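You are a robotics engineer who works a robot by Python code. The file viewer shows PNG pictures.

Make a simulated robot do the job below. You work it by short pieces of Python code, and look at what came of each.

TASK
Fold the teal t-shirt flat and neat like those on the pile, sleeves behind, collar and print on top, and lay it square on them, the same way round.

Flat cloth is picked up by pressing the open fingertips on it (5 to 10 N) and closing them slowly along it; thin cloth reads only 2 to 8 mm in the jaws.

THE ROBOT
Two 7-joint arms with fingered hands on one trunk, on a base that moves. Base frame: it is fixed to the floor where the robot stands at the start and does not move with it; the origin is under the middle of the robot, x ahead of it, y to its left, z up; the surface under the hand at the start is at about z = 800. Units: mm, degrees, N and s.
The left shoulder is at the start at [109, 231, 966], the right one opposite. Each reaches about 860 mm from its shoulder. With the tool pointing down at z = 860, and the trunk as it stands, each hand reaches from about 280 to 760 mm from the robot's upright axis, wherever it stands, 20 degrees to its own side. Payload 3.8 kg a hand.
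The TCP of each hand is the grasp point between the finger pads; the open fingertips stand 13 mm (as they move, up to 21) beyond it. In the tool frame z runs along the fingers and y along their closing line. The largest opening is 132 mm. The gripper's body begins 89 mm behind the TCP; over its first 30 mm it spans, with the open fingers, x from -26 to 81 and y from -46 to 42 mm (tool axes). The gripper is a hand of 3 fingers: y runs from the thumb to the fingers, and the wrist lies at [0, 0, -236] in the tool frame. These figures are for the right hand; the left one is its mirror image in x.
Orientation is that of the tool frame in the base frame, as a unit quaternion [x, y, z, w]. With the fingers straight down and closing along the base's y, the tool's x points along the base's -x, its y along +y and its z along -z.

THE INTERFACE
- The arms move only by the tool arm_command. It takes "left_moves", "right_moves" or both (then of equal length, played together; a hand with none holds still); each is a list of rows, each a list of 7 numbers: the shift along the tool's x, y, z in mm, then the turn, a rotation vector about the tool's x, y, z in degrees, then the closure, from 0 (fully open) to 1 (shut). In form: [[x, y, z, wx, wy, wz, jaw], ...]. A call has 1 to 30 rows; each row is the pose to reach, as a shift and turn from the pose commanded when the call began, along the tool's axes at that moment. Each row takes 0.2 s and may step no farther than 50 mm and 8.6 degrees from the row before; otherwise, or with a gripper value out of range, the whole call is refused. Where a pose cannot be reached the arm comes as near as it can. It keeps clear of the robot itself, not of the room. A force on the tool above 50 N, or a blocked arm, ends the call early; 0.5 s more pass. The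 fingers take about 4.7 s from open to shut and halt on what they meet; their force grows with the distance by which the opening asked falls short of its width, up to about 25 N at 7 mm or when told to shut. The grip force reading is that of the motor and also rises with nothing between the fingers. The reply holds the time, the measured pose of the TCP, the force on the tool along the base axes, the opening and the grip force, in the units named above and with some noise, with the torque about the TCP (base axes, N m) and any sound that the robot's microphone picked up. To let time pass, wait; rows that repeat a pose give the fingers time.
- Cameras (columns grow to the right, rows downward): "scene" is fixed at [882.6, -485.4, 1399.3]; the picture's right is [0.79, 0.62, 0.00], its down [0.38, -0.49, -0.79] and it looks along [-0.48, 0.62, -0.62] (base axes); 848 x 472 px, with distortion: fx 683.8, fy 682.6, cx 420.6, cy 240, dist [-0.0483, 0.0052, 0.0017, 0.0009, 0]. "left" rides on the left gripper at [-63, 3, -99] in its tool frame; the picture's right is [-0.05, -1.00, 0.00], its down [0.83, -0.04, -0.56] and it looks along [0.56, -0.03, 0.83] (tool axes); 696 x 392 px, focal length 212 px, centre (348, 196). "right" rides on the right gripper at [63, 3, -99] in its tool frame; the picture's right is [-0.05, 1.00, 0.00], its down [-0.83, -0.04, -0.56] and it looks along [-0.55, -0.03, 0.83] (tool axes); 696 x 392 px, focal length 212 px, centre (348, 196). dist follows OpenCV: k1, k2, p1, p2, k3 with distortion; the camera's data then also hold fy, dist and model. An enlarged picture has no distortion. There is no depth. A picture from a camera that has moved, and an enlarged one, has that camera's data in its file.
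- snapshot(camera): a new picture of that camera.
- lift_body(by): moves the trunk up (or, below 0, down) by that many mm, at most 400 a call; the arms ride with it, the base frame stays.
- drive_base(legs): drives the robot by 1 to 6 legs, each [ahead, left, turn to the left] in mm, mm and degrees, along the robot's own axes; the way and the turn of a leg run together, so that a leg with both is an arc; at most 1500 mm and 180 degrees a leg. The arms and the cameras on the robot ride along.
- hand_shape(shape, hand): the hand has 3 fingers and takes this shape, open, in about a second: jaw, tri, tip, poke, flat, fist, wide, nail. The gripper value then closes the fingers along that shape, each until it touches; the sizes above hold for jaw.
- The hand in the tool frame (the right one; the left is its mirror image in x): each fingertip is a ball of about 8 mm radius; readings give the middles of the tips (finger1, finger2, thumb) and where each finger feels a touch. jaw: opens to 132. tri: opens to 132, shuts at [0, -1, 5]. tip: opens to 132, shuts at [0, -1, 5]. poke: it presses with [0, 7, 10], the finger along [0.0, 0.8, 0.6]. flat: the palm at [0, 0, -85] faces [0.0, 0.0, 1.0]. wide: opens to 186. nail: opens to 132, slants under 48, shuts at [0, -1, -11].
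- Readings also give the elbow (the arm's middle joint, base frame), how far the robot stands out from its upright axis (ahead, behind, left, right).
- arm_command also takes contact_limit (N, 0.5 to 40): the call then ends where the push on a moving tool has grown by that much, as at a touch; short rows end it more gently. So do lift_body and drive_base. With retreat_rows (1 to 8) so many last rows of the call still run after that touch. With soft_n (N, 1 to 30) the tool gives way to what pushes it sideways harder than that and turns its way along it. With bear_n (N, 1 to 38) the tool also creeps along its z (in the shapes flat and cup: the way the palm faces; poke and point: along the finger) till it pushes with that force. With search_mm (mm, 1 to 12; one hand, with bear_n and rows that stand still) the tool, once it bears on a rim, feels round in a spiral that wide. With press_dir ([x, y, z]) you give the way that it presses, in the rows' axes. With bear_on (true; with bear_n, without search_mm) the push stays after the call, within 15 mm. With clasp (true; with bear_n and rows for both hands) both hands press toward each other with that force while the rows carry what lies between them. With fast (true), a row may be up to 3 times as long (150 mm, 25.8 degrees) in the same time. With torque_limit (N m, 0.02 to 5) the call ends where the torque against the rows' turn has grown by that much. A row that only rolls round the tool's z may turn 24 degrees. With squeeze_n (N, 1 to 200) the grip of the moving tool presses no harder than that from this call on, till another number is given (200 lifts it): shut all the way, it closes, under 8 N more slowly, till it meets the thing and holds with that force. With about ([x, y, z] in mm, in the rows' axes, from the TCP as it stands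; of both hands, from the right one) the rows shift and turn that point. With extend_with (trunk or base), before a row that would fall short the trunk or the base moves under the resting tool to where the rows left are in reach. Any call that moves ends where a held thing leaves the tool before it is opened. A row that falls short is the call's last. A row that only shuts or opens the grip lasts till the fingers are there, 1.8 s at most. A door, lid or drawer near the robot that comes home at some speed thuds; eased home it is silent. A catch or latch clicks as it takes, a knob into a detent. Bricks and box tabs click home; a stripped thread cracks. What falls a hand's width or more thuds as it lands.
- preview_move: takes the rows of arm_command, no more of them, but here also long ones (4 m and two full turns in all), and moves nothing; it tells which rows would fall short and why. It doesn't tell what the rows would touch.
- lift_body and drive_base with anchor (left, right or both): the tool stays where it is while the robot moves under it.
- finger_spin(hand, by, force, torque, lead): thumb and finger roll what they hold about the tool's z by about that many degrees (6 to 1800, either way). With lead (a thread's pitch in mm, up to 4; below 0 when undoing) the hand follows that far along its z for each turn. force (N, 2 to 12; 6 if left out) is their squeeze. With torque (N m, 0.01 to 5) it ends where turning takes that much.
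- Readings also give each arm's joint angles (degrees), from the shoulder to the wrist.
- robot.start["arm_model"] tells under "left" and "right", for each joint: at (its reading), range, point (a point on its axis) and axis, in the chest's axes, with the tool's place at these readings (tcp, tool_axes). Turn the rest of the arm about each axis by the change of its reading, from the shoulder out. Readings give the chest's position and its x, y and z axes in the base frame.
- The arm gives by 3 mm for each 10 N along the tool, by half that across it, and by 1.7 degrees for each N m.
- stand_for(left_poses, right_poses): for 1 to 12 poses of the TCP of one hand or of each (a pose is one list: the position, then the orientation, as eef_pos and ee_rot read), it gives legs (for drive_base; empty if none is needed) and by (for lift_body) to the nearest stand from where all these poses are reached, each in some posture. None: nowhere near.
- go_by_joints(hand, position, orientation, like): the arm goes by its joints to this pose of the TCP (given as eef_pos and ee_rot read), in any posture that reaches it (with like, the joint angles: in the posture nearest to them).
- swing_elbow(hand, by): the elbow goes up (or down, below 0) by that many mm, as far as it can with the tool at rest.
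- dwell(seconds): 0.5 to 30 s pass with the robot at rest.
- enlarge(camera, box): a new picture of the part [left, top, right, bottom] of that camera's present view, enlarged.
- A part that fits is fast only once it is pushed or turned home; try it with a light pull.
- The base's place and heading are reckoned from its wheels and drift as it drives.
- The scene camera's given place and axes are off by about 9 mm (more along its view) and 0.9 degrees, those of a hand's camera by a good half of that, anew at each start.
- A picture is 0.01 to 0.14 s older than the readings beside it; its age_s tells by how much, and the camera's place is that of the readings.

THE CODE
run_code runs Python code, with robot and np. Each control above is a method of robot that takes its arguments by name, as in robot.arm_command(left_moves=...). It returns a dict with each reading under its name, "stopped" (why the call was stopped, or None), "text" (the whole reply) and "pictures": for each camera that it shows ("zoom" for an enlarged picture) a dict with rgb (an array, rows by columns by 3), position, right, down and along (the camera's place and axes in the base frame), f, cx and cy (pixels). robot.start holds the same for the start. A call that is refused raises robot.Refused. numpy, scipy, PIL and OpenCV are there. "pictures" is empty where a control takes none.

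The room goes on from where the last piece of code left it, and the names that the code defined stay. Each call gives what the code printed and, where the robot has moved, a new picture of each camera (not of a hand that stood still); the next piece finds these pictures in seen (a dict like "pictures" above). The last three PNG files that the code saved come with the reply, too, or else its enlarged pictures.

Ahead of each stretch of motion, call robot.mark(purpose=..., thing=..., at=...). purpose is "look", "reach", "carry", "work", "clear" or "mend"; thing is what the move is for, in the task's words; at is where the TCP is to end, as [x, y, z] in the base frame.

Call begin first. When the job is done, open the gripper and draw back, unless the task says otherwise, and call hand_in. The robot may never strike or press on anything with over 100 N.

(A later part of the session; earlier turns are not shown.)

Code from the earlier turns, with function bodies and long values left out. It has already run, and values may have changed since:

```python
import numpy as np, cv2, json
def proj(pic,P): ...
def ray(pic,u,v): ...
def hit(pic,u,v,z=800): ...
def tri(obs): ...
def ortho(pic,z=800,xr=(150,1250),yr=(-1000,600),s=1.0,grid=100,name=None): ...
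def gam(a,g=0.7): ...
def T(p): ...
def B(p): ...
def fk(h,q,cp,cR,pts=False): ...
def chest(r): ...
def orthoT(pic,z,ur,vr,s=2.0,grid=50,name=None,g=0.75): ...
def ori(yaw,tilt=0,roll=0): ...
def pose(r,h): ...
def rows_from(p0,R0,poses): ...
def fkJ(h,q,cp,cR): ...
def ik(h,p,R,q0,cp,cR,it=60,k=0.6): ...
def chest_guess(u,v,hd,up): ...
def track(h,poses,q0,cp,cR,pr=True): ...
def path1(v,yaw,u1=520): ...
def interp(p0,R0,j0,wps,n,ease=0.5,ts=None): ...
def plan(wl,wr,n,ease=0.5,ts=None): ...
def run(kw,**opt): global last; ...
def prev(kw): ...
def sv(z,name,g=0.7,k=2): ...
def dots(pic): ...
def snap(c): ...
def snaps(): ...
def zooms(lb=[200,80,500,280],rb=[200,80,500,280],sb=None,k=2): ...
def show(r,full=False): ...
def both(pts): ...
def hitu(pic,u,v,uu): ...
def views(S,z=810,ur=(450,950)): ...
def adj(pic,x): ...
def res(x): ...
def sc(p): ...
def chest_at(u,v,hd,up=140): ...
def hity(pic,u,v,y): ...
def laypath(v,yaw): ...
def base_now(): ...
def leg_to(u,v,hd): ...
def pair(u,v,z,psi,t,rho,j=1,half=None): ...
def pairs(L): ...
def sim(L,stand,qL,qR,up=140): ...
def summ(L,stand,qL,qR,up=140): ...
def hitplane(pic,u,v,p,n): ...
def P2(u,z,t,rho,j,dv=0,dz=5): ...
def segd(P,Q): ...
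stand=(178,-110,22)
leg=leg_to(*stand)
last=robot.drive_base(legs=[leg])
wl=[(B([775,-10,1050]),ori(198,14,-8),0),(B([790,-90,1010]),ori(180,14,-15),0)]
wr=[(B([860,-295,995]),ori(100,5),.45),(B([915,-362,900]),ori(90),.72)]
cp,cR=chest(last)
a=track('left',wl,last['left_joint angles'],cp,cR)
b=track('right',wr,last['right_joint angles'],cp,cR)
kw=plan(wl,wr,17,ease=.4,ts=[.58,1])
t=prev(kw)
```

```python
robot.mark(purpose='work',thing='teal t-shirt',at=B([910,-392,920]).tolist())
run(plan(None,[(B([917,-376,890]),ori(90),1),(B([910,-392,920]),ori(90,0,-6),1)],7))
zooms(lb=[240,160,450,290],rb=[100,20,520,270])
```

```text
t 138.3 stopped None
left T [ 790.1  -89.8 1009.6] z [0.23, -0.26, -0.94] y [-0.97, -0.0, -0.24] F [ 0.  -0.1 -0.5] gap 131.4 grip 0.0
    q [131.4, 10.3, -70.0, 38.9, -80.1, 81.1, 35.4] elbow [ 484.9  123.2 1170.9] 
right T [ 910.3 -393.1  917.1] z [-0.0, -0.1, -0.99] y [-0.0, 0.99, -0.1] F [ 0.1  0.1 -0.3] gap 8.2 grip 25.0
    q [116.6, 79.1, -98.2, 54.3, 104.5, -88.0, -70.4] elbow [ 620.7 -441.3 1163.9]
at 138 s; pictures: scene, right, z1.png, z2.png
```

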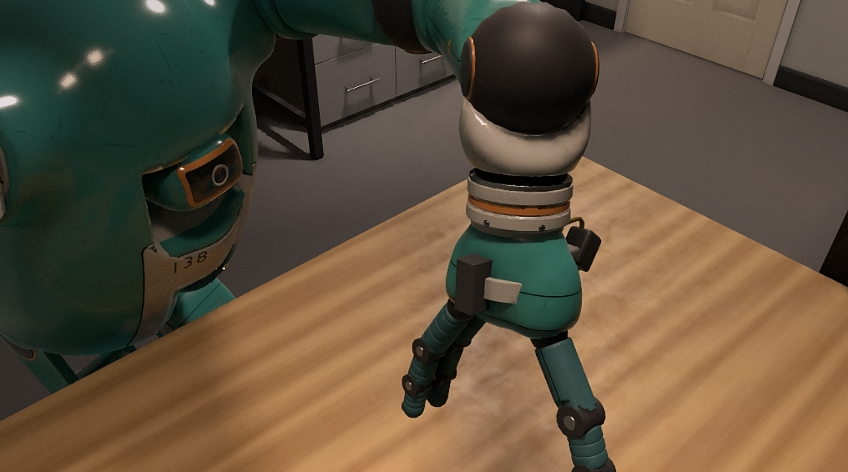

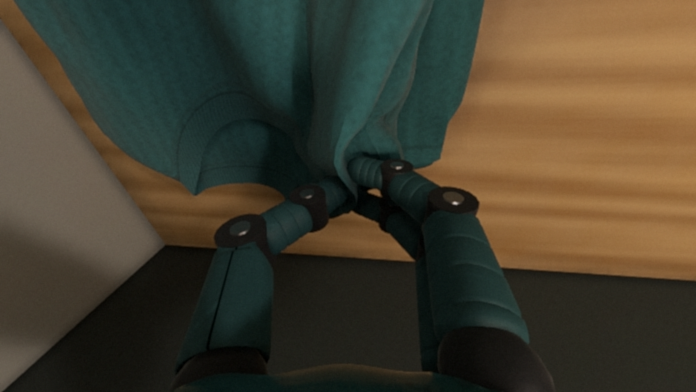

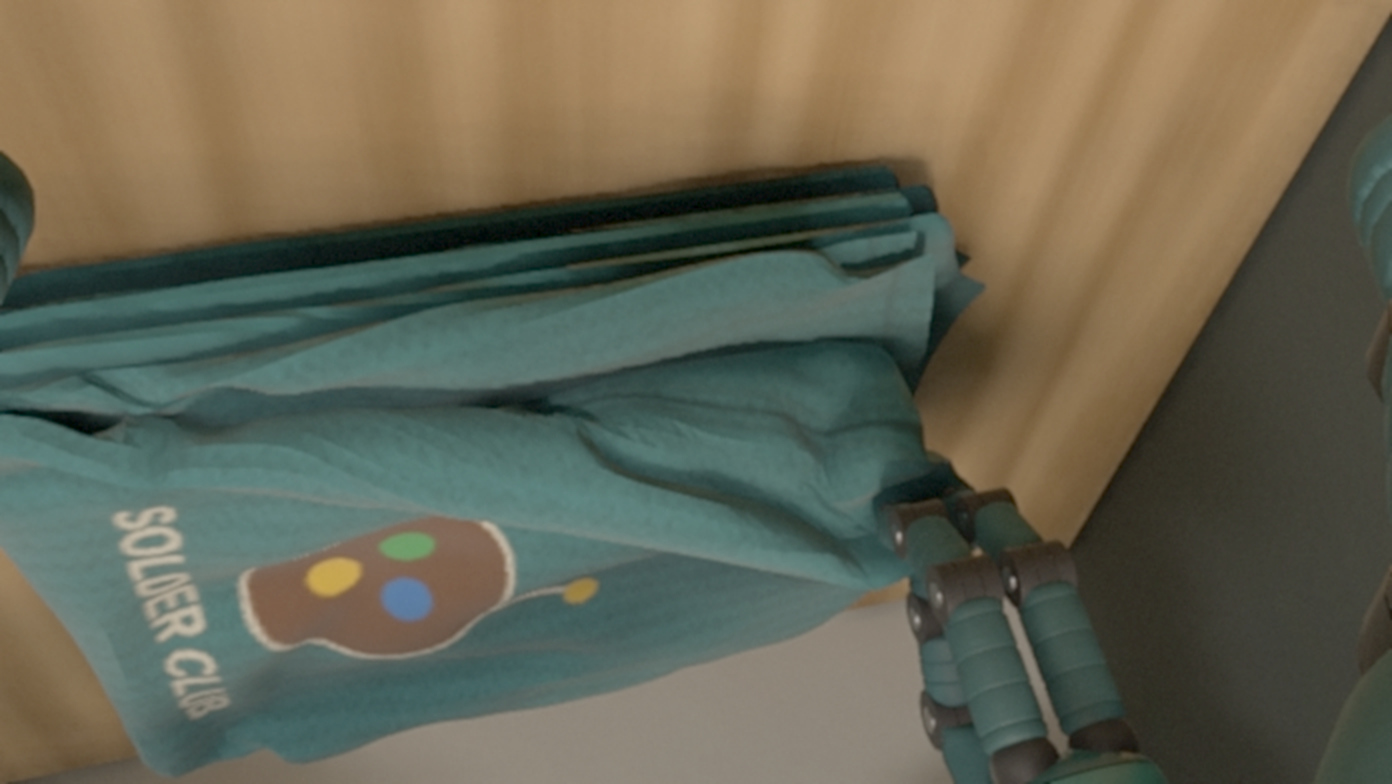

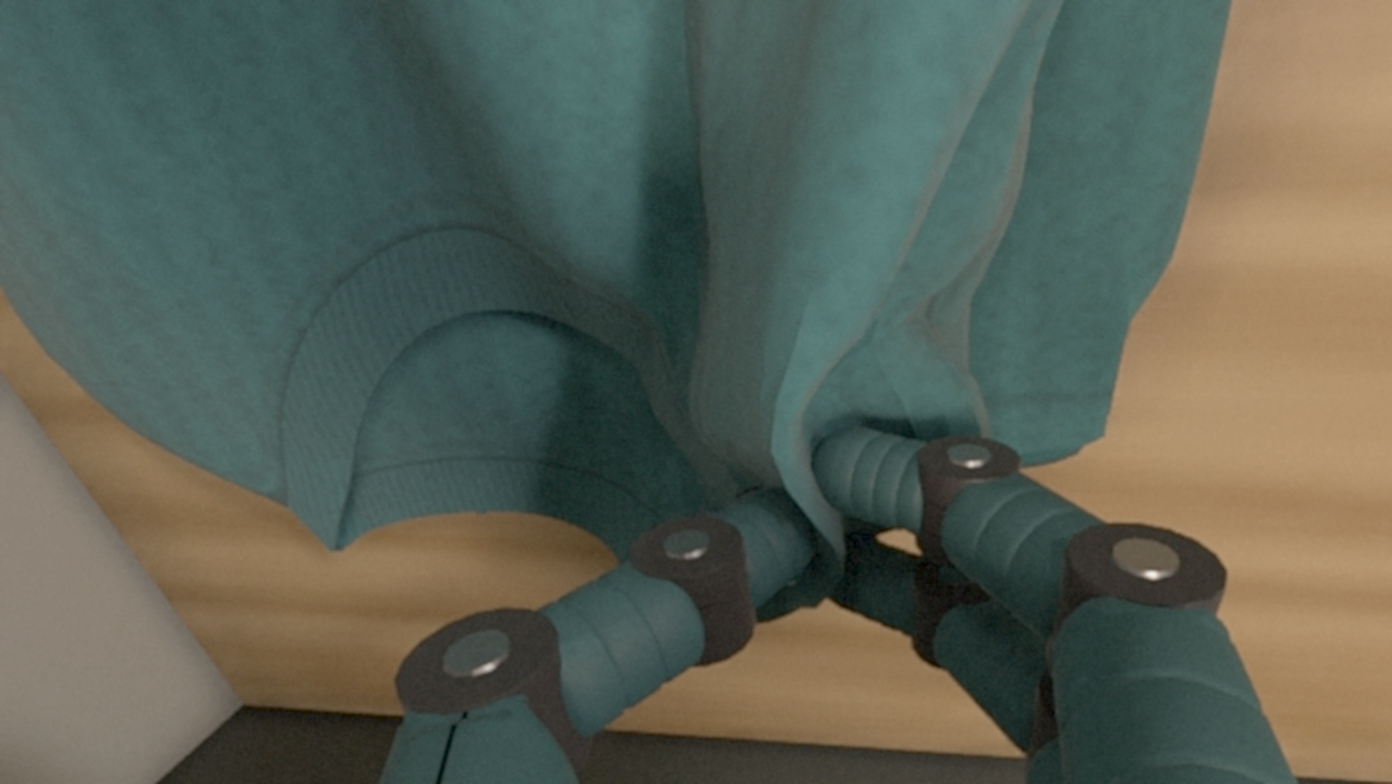

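```python
robot.mark(purpose='work',thing='teal t-shirt',at=B([916,-333,869]).tolist())
kw=plan(None,[(B([912,-388,895]),ori(90,0,-12),1),(B([915,-362,880]),ori(90,0,-20),1),(B([916,-333,869]),ori(90,0,-27),1)],10)
t=prev(kw)
if 'would fall short' not in t:
    run(kw); S21=snaps()
    zooms(lb=[230,160,450,300],rb=None)
    orthoT(S21['right'],852,(780,1020),(-680,-270),s=3,name='p1.png')
```

```text
every row is in reach
right fingertips at the last pose, as now bent (base frame): [[829.0, -487.0, 862.0], [853.0, -492.0, 862.0], [839.0, -502.0, 872.0]]
t 140.9 stopped None
left T [ 790.1  -89.9 1009.6] z [0.23, -0.26, -0.94] y [-0.97, -0.0, -0.24] F [ 0.  -0.1 -0.4] gap 131.4 grip 0.2
    q [131.5, 10.3, -70.0, 38.9, -80.1, 81.1, 35.4] elbow [ 484.9  123.2 1170.9] 
right T [ 916.  -333.5  869.2] z [0.0, -0.46, -0.89] y [0.01, 0.89, -0.46] F [ 0.1 -0.4  0.1] gap 7.7 grip 24.9
    q [116.7, 62.4, -107.1, 53.5, 93.3, -90.1, -54.7] elbow [ 653.9 -356.9 1143. ]
at 142 s; pictures: scene, right, z1.png, p1.png
```

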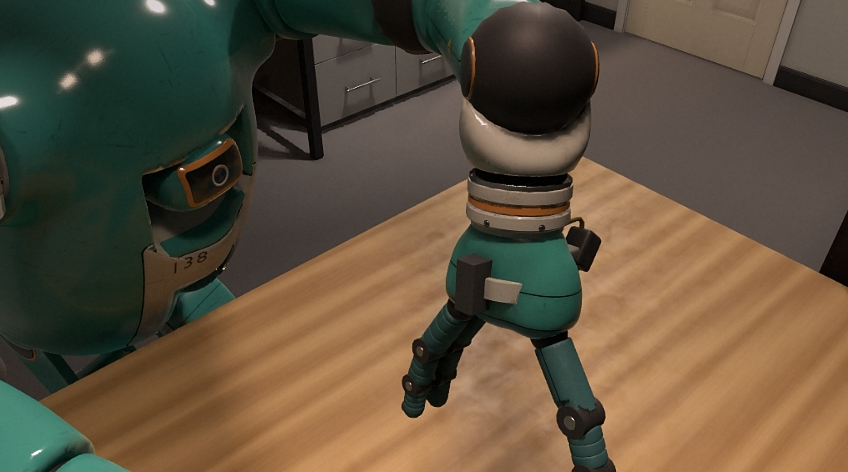

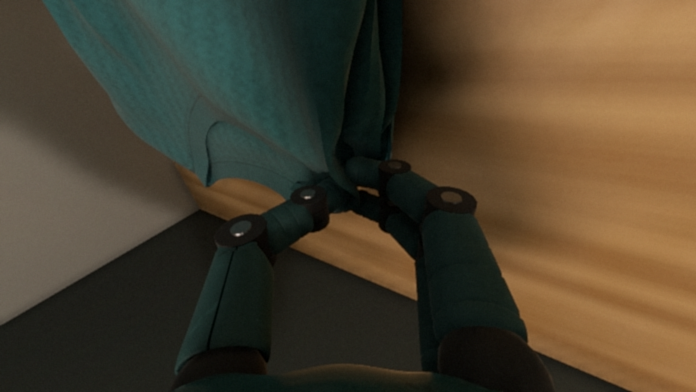

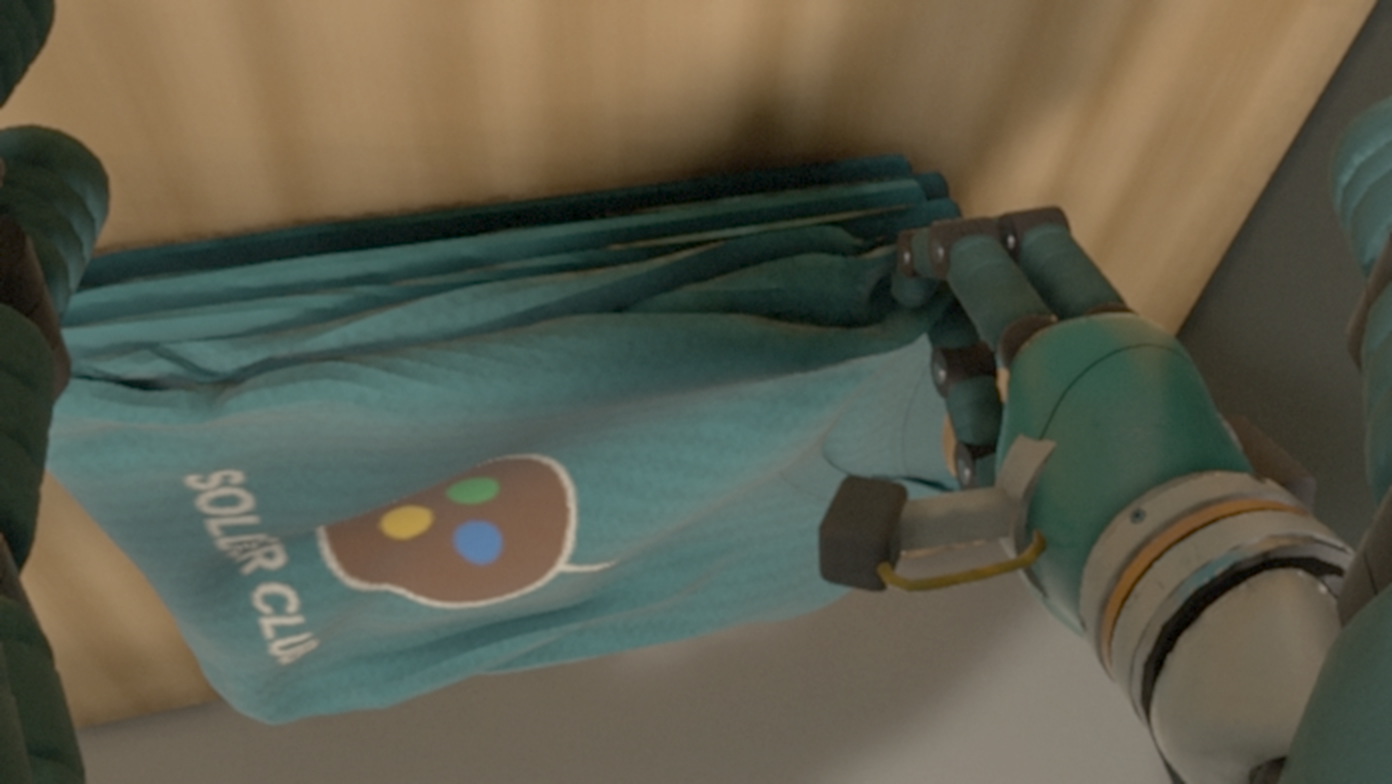

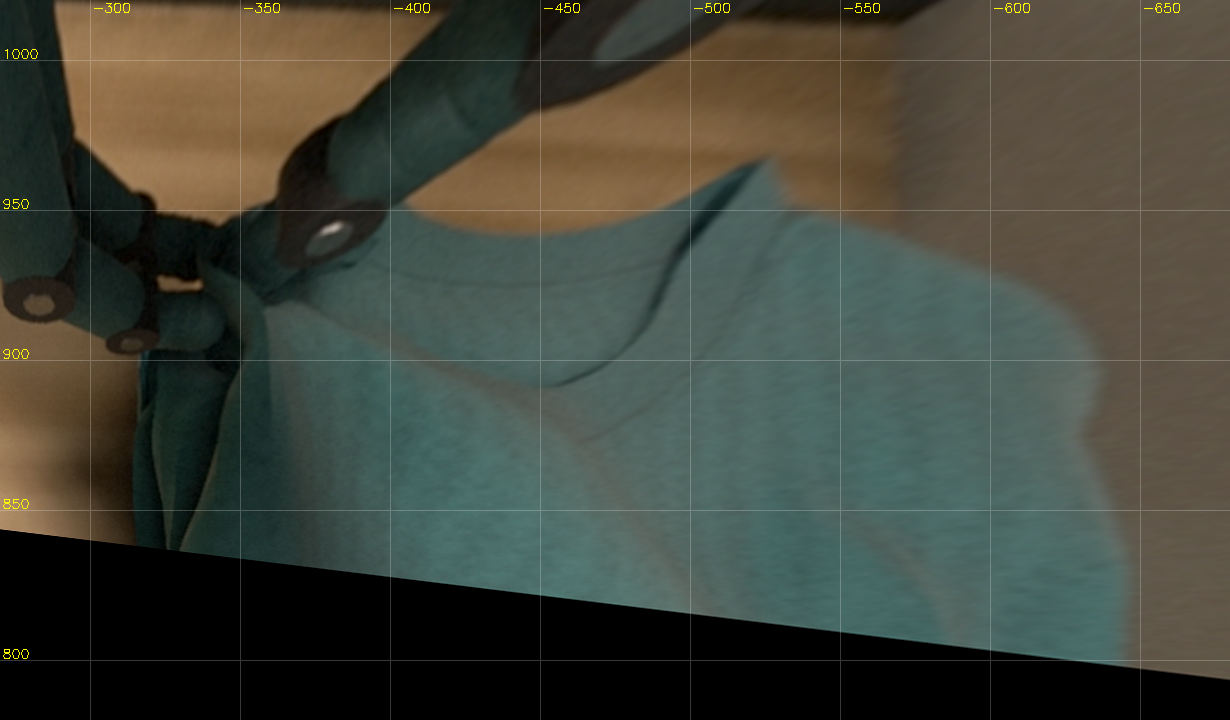

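```python
robot.mark(purpose='clear',thing='teal t-shirt',at=B([690,-440,1070]).tolist())
wr=[(B([916,-330,871]),ori(90,0,-27),.83),(B([912,-320,900]),ori(90,0,-23),.74),(B([820,-370,1010]),ori(90,0,-10),.4),(B([690,-440,1070]),ori(90,0,-3),.15)]
cp,cR=chest(last); b=track('right',wr,last['right_joint angles'],cp,cR)
kw=plan(None,wr,22,ts=[.18,.32,.66,1],ease=0)
t=prev(kw)
if 'would fall short' not in t:
    run(kw); S22=snaps()
    zl=robot.enlarge(camera='left',box=[210,160,450,310])['pictures']['zoom']; sv(zl,'z1.png',.6,2)
    zr3=robot.enlarge(camera='right',box=[190,0,510,200])['pictures']['zoom']; sv(zr3,'z2.png',.6,2)
    orthoT(S22['right'],857,(560,1020),(-700,-240),s=2,name='p1.png')
```

```text
r [ 916. -330.  871.] [112.  63. -95.  53.  86. -95. -55.] err 0 margin 20 elbow [ 655. -362. 1126.]
r [ 912. -320.  900.] [114.  65. -93.  55.  88. -97. -56.] err 0 margin 18 elbow [ 651. -371. 1143.]
r [ 820. -370. 1010.] [ 124.   92.  -87.   83.   98. -104.  -52.] err 0 margin 11 elbow [ 576. -495. 1194.]
r [ 690. -440. 1070.] [ 100.  119.  -52.  103.  112. -110.  -52.] err 0 margin 5 elbow [ 454. -580. 1203.]
every row is in reach
right fingertips at the last pose, as now bent (base frame): [[588.0, -550.0, 1067.0], [612.0, -553.0, 1065.0], [597.0, -566.0, 1069.0]]
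t 146.8 stopped None
left T [ 790.   -89.8 1009.6] z [0.23, -0.26, -0.94] y [-0.97, -0.0, -0.24] F [ 0.1 -0.2 -0.3] gap 131.4 grip 0.0
    q [131.2, 10.2, -70.0, 38.9, -80.1, 81.0, 35.3] elbow [ 484.9  123.2 1170.9] 
right T [ 690.6 -440.4 1070.3] z [0.0, -0.05, -1.0] y [-0.0, 1.0, -0.05] F [ 0.   0.  -0.1] gap 112.6 grip 0.0
    q [138.3, 117.1, -86.7, 104.0, 107.0, -114.5, -50.9] elbow [ 466.1 -582.8 1182. ]
at 147 s; pictures: scene, right, z1.png, z2.png, p1.png
```

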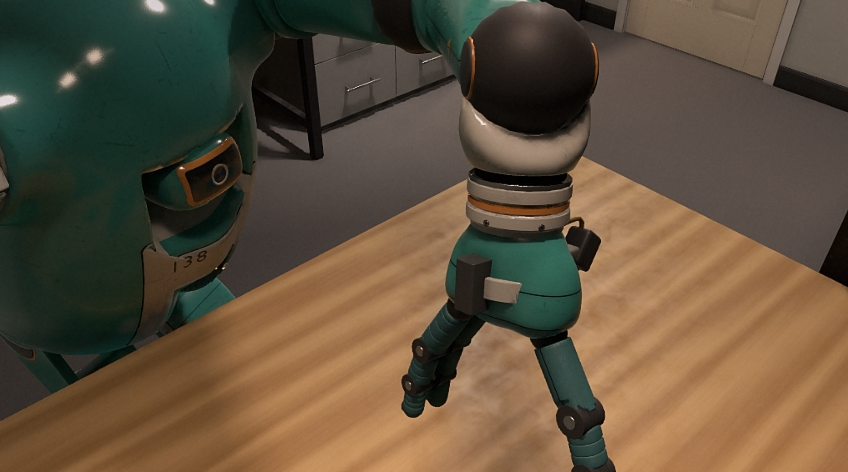

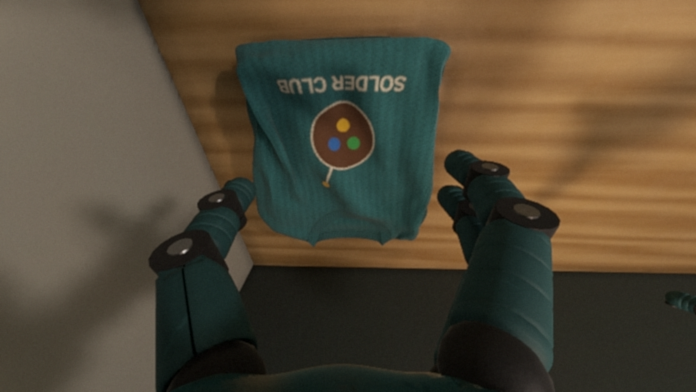

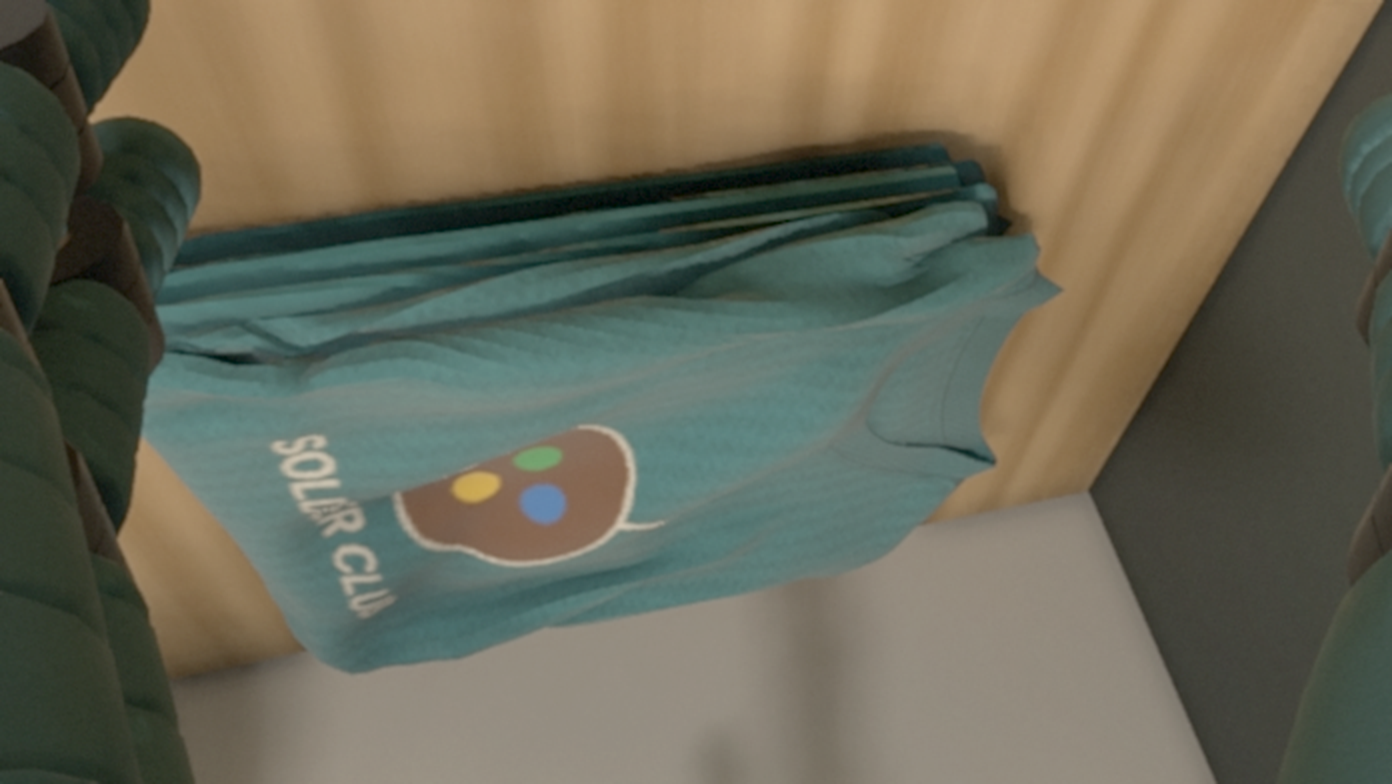

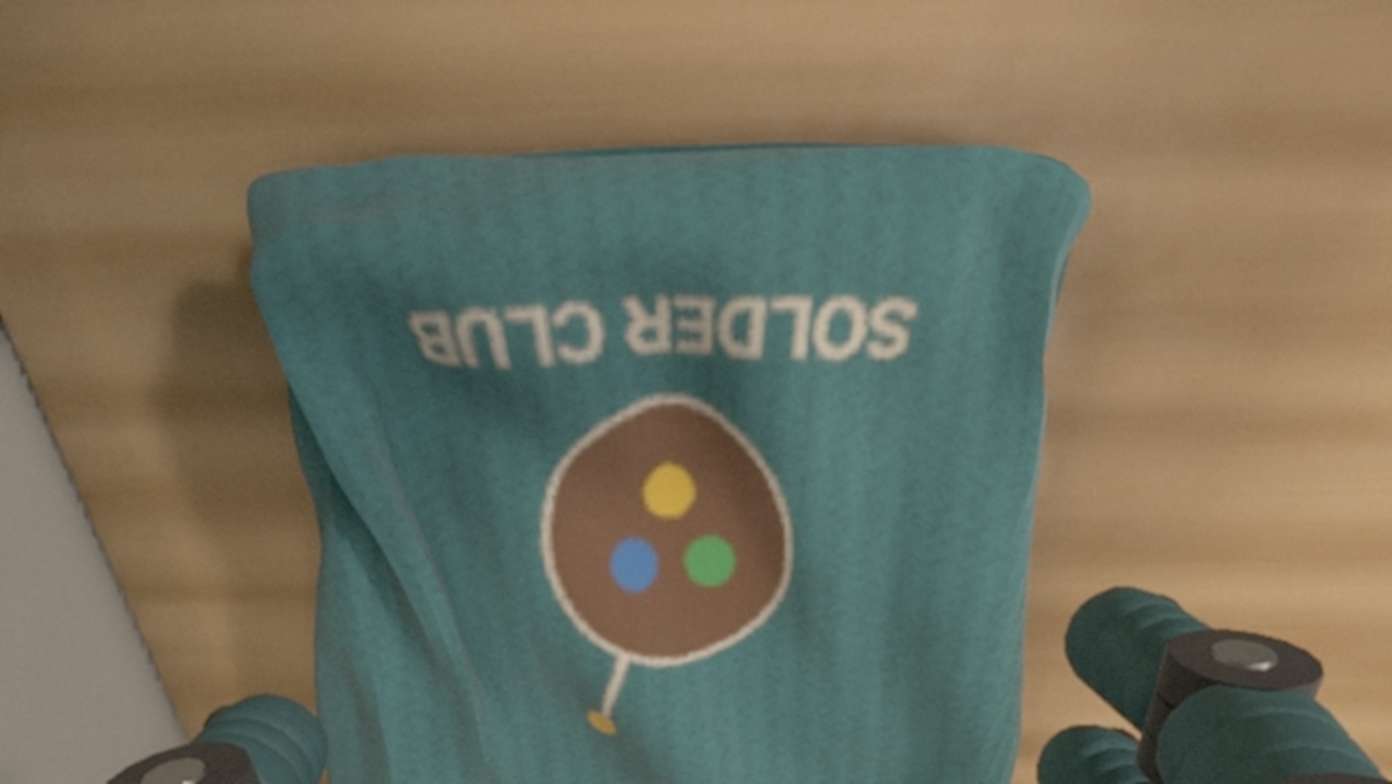

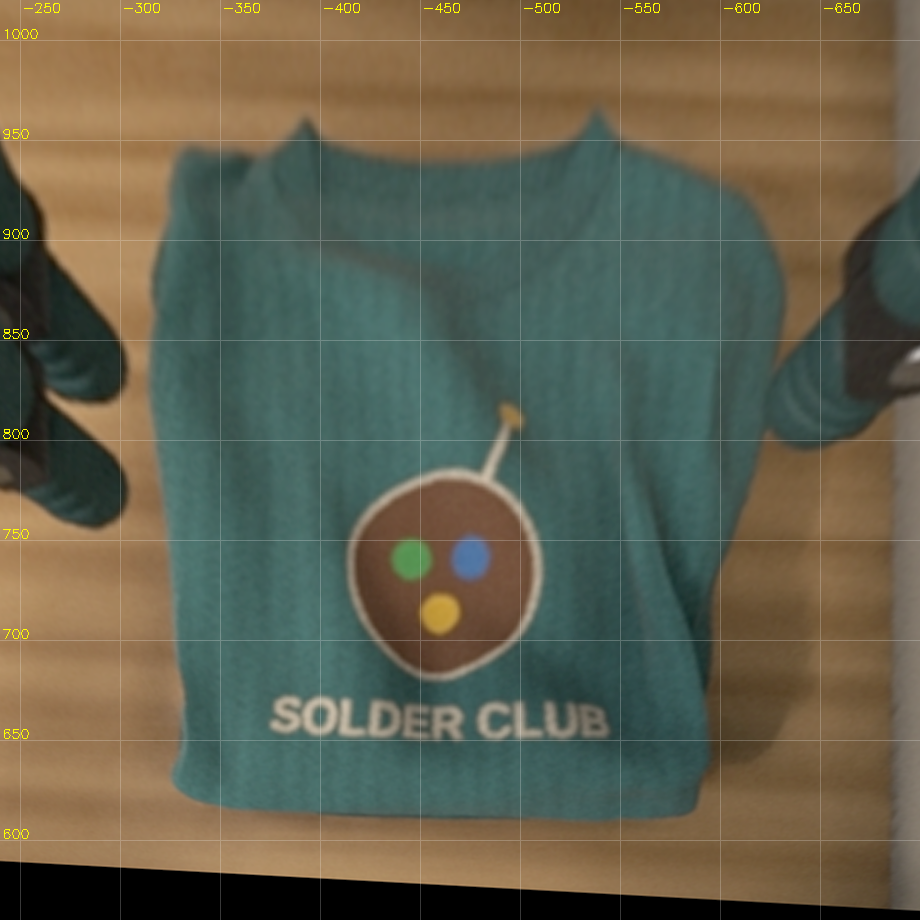

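```python
cp,cR=chest(last)
for tl,ro in ((0,0),(5,0),(8,0),(10,3)):
    print(tl,ro); track('right',[(B([830,-520,980]),ori(90,tl,ro)),(B([906,-570,895]),ori(90,tl,ro)),(B([906,-570,856]),ori(90,tl,ro))],last['right_joint angles'],cp,cR)
    print(robot.preview_move(right_moves=rows_from(*pose(last,'right'),[(B([830,-520,980]),ori(90,tl,ro),.5),(B([906,-570,895]),ori(90,tl,ro),.7),(B([906,-570,852]),ori(90,tl,ro),.7)]))['text'].split('\n')[0])
```

```text
0 0
r [ 830. -520.  980.] [109. 103. -82.  66. 104. -96. -80.] err 0 margin 19 elbow [ 534. -543. 1177.]
r [ 906. -570.  895.] [  99.   74.  -71.    9.   94.  -93. -111.] err 5 margin 7 elbow [ 633. -433. 1111.]
r [ 906. -570.  856.] [  93.   74.  -64.   11.   92.  -90. -110.] err 4 margin 9 elbow [ 631. -439. 1090.]
right hand would fall short: row 2, 3 (row 2: the arm is stretched; short by 9.0 mm and 0.0 degrees; the last pose is in reach with the trunk moved by -50.0 mm; with extend_with the robot looks for a place from which the rows are in reach)
5 0
r [ 830. -520.  980.] [107. 107. -80.  73. 103. -91. -77.] err 0 margin 24 elbow [ 515. -557. 1180.]
r [ 906. -570.  895.] [ 92.  86. -70.  33. 101. -86. -99.] err 0 margin 29 elbow [ 596. -494. 1120.]
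r [ 906. -570.  856.] [ 84.  85. -62.  34.  99. -83. -98.] err 0 margin 32 elbow [ 595. -498. 1097.]
every row is in reach
8 0
r [ 830. -520.  980.] [106. 110. -79.  77. 103. -87. -76.] err 0 margin 28 elbow [ 503. -563. 1182.]
r [ 906. -570.  895.] [ 90.  91. -70.  42. 103. -81. -95.] err 0 margin 34 elbow [ 579. -514. 1126.]
r [ 906. -570.  856.] [ 80.  89. -61.  43. 101. -78. -95.] err 0 margin 37 elbow [ 579. -517. 1103.]
every row is in reach
10 3
r [ 830. -520.  980.] [106. 112. -80.  77. 107. -84. -78.] err 0 margin 31 elbow [ 494. -569. 1183.]
r [ 906. -570.  895.] [ 87.  93. -68.  43. 107. -79. -97.] err 0 margin 36 elbow [ 572. -521. 1126.]
r [ 906. -570.  856.] [ 76.  90. -57.  44. 104. -77. -96.] err 0 margin 38 elbow [ 572. -525. 1102.]
every row is in reach
at 147 s; pictures: scene
```

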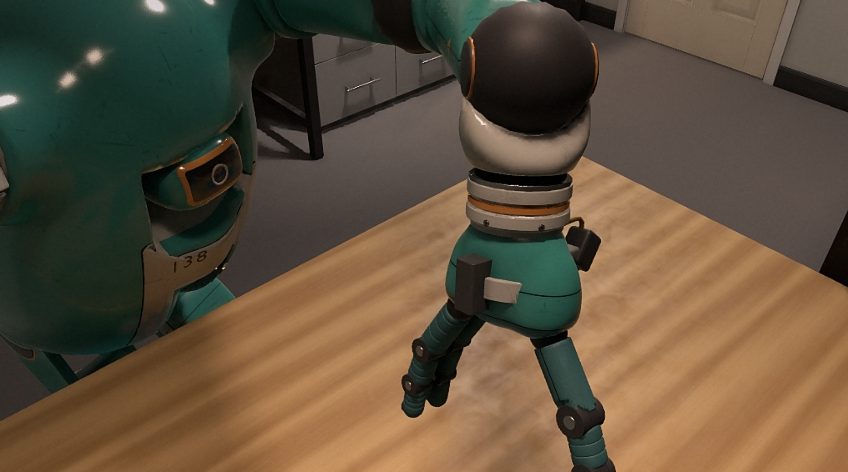

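```python
robot.mark(purpose='reach',thing='teal t-shirt',at=B([908,-568,857]).tolist())
kw=plan(None,[(B([820,-520,985]),ori(90,6,1),.5),(B([906,-568,900]),ori(90,7,4),.75)],15)
t=prev(kw)
if 'would fall short' not in t:
    run(kw); S23=snaps()
    orthoT(S23['right'],850,(820,1000),(-680,-460),s=5,grid=10,name='p1.png')
    zooms(lb=None,rb=[150,0,520,230])
```

```text
every row is in reach
right fingertips at the last pose, as now bent (base frame): [[786.0, -660.0, 896.0], [810.0, -664.0, 899.0], [775.0, -790.0, 891.0]]
t 150.2 stopped None
left T [ 790.1  -89.8 1009.8] z [0.23, -0.26, -0.94] y [-0.97, -0.0, -0.24] F [ 0.  -0.2 -0.1] gap 131.4 grip 0.1
    q [131.6, 10.3, -69.9, 39.0, -80.1, 81.2, 35.4] elbow [ 484.5  123.4 1170.1] 
right T [ 905.  -569.3  899.1] z [0.12, 0.06, -0.99] y [-0.0, 1.0, 0.06] F [ 0.  -0.2 -0.1] gap 31.9 grip 0.0
    q [109.4, 88.7, -108.0, 34.4, 126.7, -78.6, -103.5] elbow [ 591.9 -493.4 1147.1]
at 150 s; pictures: scene, right, p1.png, z2.png
```

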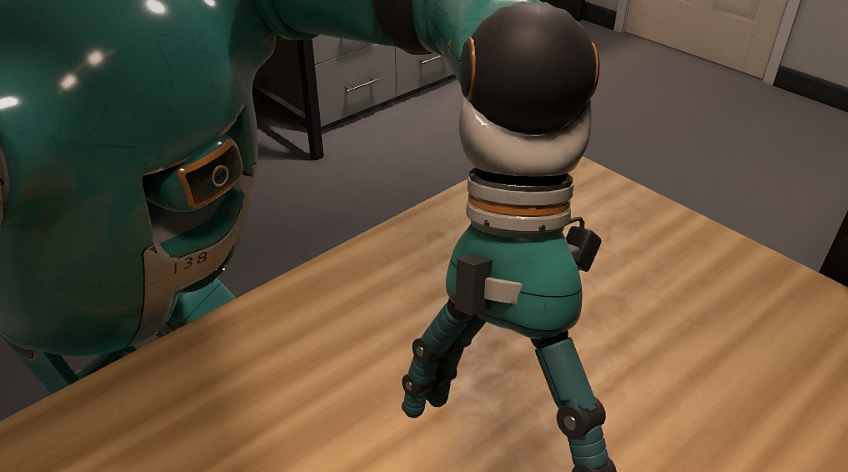

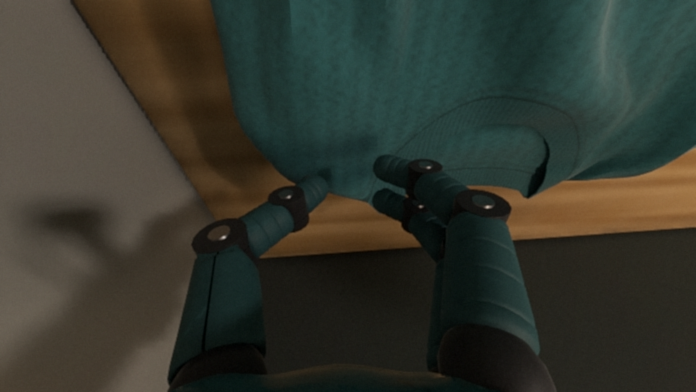

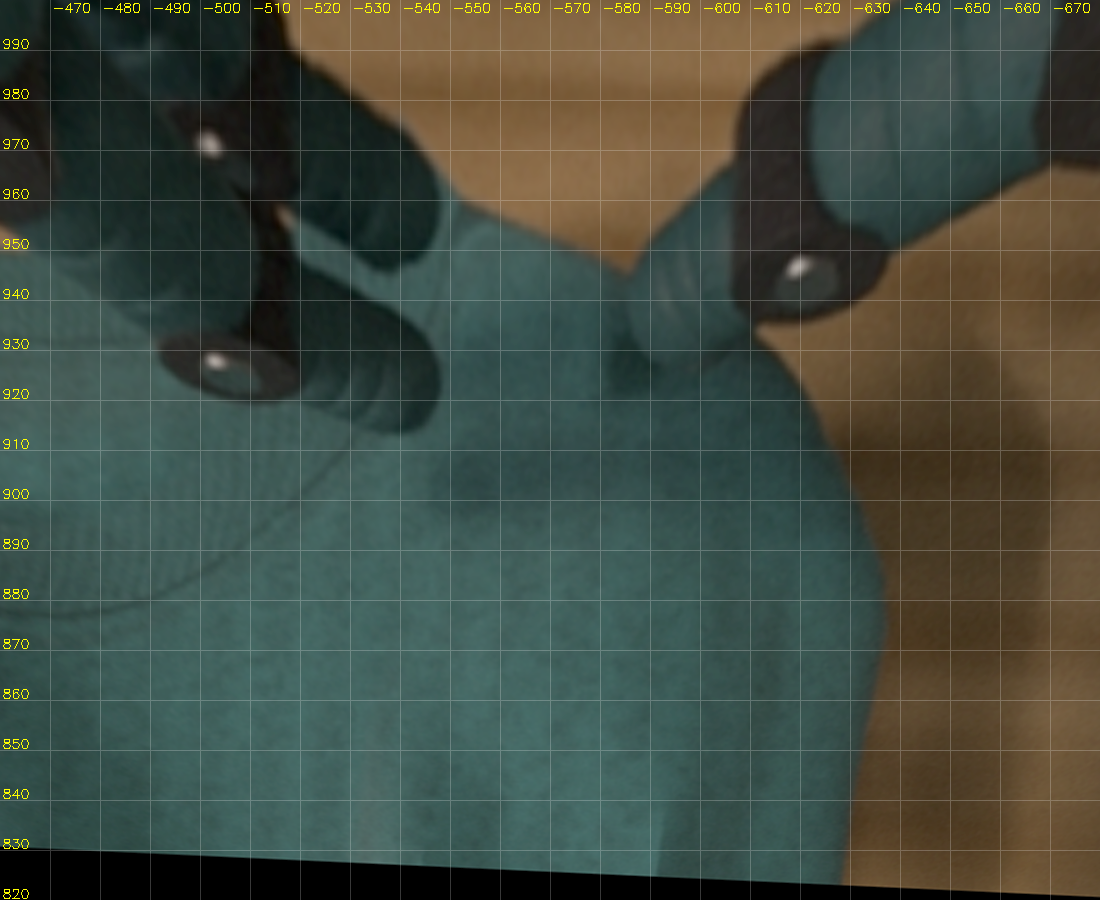

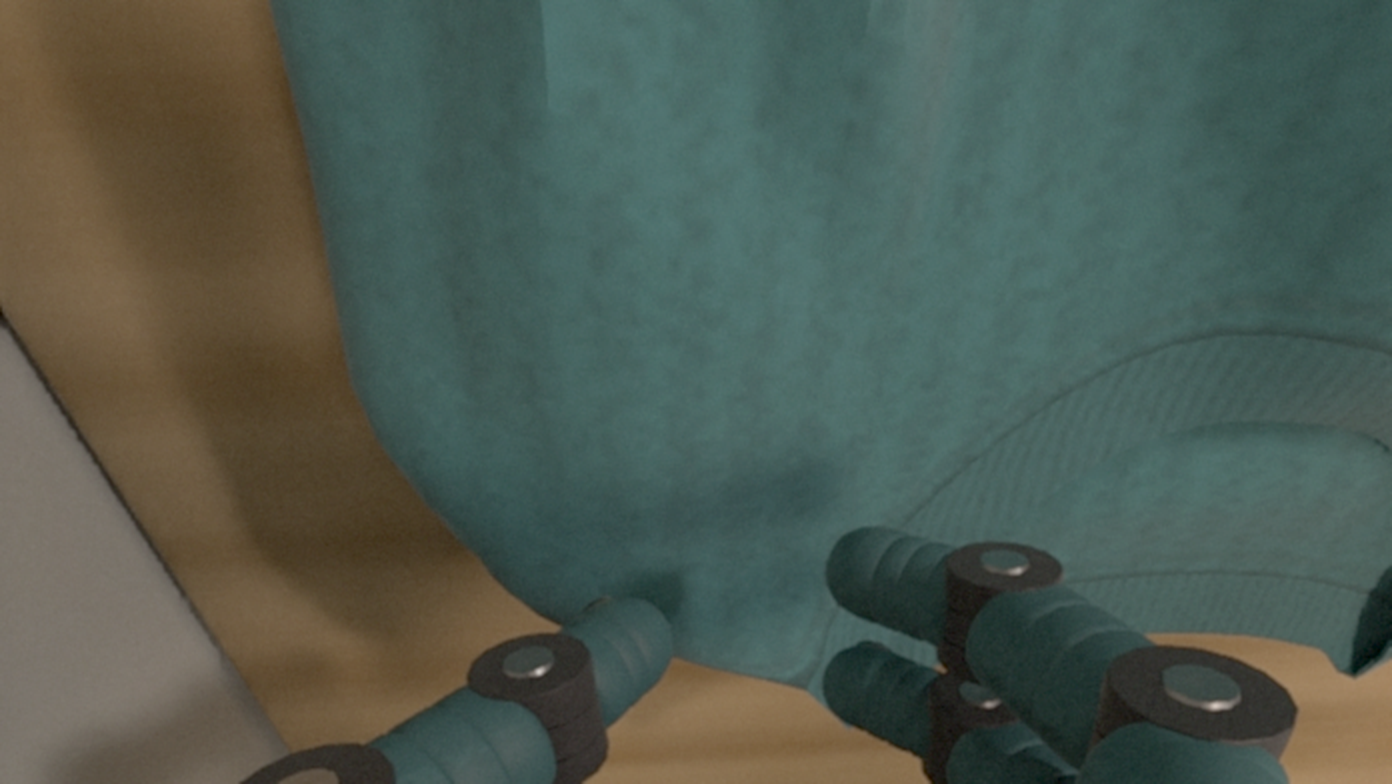

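```python
run(plan(None,[(B([905,-567,872]),ori(90,7,4),.75)],4))
m0=np.array(last['right_moment'])
run(dict(right_moves=[[0,0,0,0,0,0,.75]]*7),bear_n=6)
print('moment',np.round(T(np.array(last['right_moment'])-m0)*1000),last['right_fingertips'])
if last['right_ft_force'][2]>3:
    robot.mark(purpose='work',thing='teal t-shirt',at=B([905,-567,857]).tolist())
    rows=[[0,0,0,0,0,0,float(j)] for j in np.linspace(.75,1,6)[1:]]+[[0,0,0,0,0,0,1.]]
    run(dict(right_moves=rows),bear_n=6); print(last['right_fingertips'])
zooms(lb=[230,170,430,300],rb=[150,0,520,230])
```

```text
t 151.4 stopped None
left T [ 790.1  -89.9 1009.6] z [0.23, -0.26, -0.94] y [-0.97, -0.0, -0.24] F [ 0.1 -0.3 -0.1] gap 131.4 grip 0.1
    q [131.6, 10.3, -69.9, 39.0, -80.1, 81.2, 35.4] elbow [ 484.5  123.4 1170.1] 
right T [ 905.6 -567.4  873. ] z [0.13, 0.07, -0.99] y [-0.01, 1.0, 0.07] F [-0.3 -0.1  0.1] gap 33.5 grip 0.1
    q [105.3, 88.7, -106.7, 36.3, 128.5, -75.0, -103.7] elbow [ 591.4 -496.4 1137.1] 
t 153.4 stopped None
left T [ 789.8  -89.7 1009.7] z [0.23, -0.26, -0.94] y [-0.97, -0.0, -0.24] F [-0.   0.1 -0.2] gap 131.4 grip 0.1
    q [131.6, 10.3, -69.9, 39.0, -80.1, 81.2, 35.4] elbow [ 484.5  123.4 1170.1] 
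right T [ 906.6 -566.7  860.9] z [0.13, 0.07, -0.99] y [-0.01, 1.0, 0.07] F [-0.4 -0.4  4.1] gap 32.8 grip 0.0
    q [103.1, 87.9, -106.0, 35.9, 129.3, -73.7, -104.0] elbow [ 594.2 -495.  1130.9] 
moment [-43. 124.   0.] [[11.2, 24.8, 4.8], [-12.9, 24.6, 4.8], [0.5, -25.4, 4.1]]
t 156.7 stopped None
left T [ 789.7  -89.4 1009.9] z [0.23, -0.26, -0.94] y [-0.97, -0.0, -0.24] F [ 0.2 -0.1 -0.2] gap 131.4 grip 0.1
    q [131.6, 10.3, -69.9, 39.0, -80.1, 81.2, 35.4] elbow [ 484.5  123.4 1170.1] 
right T [ 907.4 -564.6  856.9] z [0.13, 0.07, -0.99] y [-0.01, 1.0, 0.07] F [0.3 1.9 6.4] gap 9.9 grip 25.1
    q [102.3, 87.5, -105.5, 35.4, 129.9, -73.5, -104.2] elbow [ 595.1 -493.9 1128. ] 
[[12.3, 9.7, 3.5], [-12.5, 9.1, 3.3], [0.3, -6.0, 1.0]]
at 157 s; pictures: scene, right, z1.png, z2.png
```

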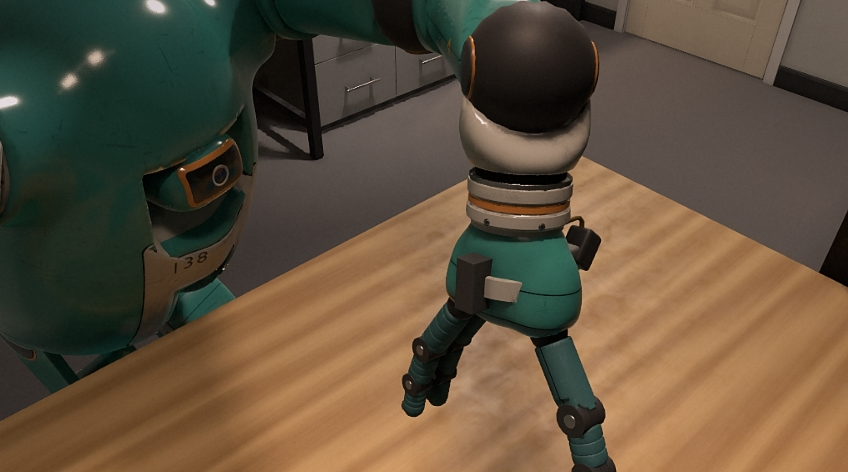

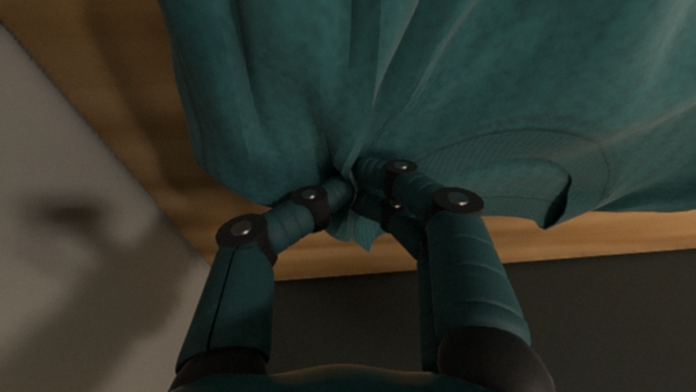

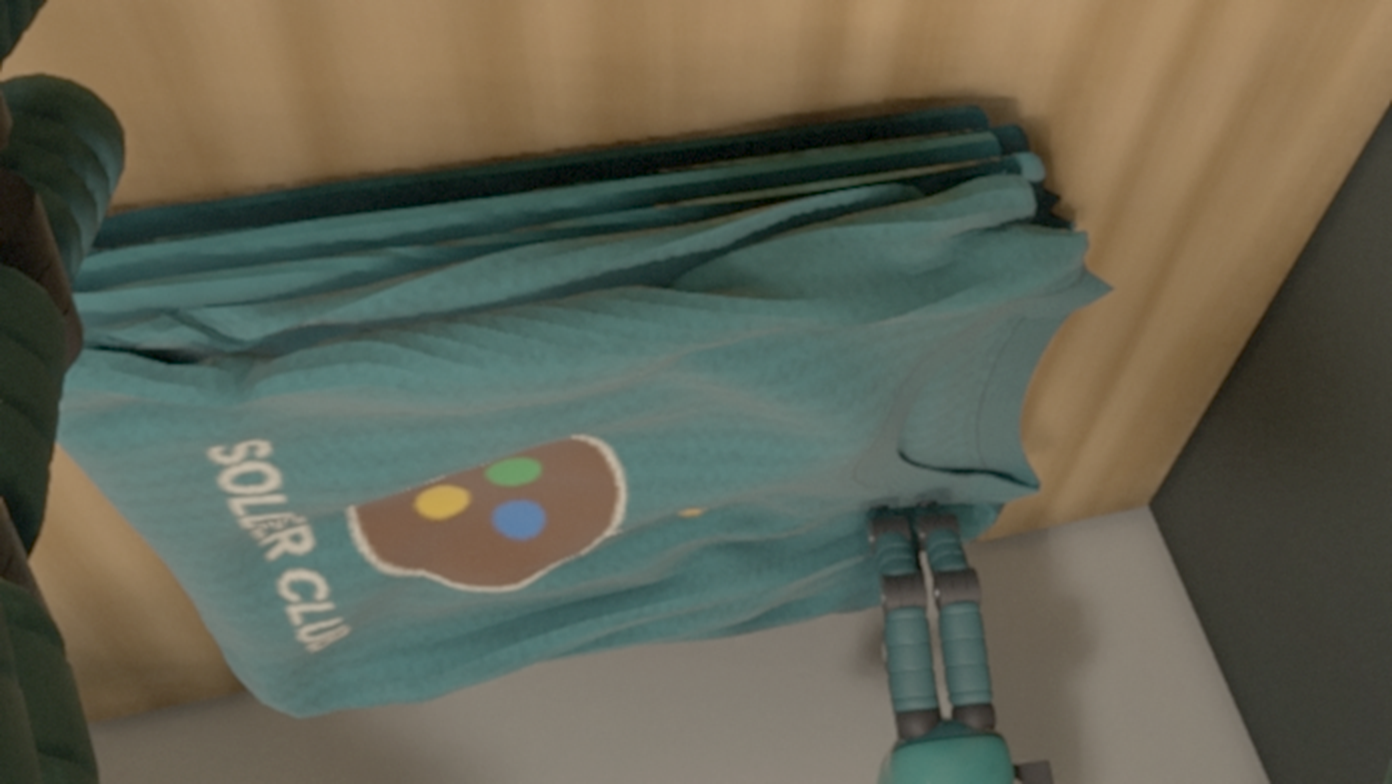

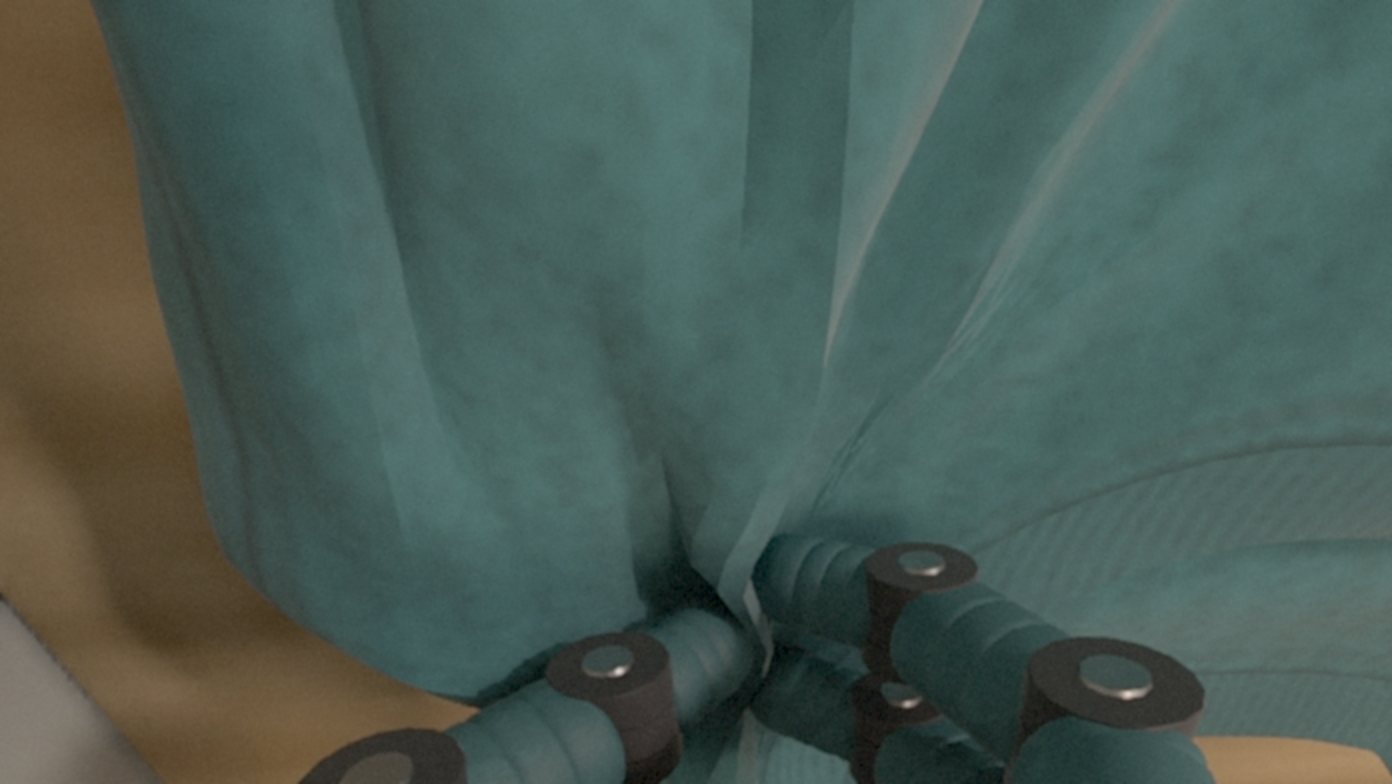

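```python
robot.mark(purpose='work',thing='teal t-shirt',at=B([898,-520,918]).tolist())
run(plan(None,[(B([904,-552,888]),ori(90,8,4),1),(B([898,-520,918]),ori(90,8,6),1)],8))
S24=snaps()
orthoT(S24['right'],850,(800,1000),(-680,-420),s=4,grid=10,name='p1.png')
zooms(lb=[230,170,430,300],rb=[100,0,520,260])
```

```text
t 158.7 stopped None
left T [ 790.   -89.8 1009.7] z [0.23, -0.26, -0.94] y [-0.97, -0.0, -0.24] F [ 0.  -0.1 -0.2] gap 131.4 grip 0.1
    q [131.6, 10.3, -69.9, 38.9, -80.1, 81.2, 35.4] elbow [ 484.5  123.4 1170.1] 
right T [ 898.4 -521.1  915.1] z [0.13, 0.1, -0.99] y [-0.01, 0.99, 0.1] F [ 0.1 -0.1 -0.3] gap 6.2 grip 24.5
    q [113.7, 94.9, -103.2, 51.4, 119.6, -76.8, -92.1] elbow [ 569.4 -514.9 1165.1]
at 160 s; pictures: scene, right, p1.png, z1.png, z2.png
```

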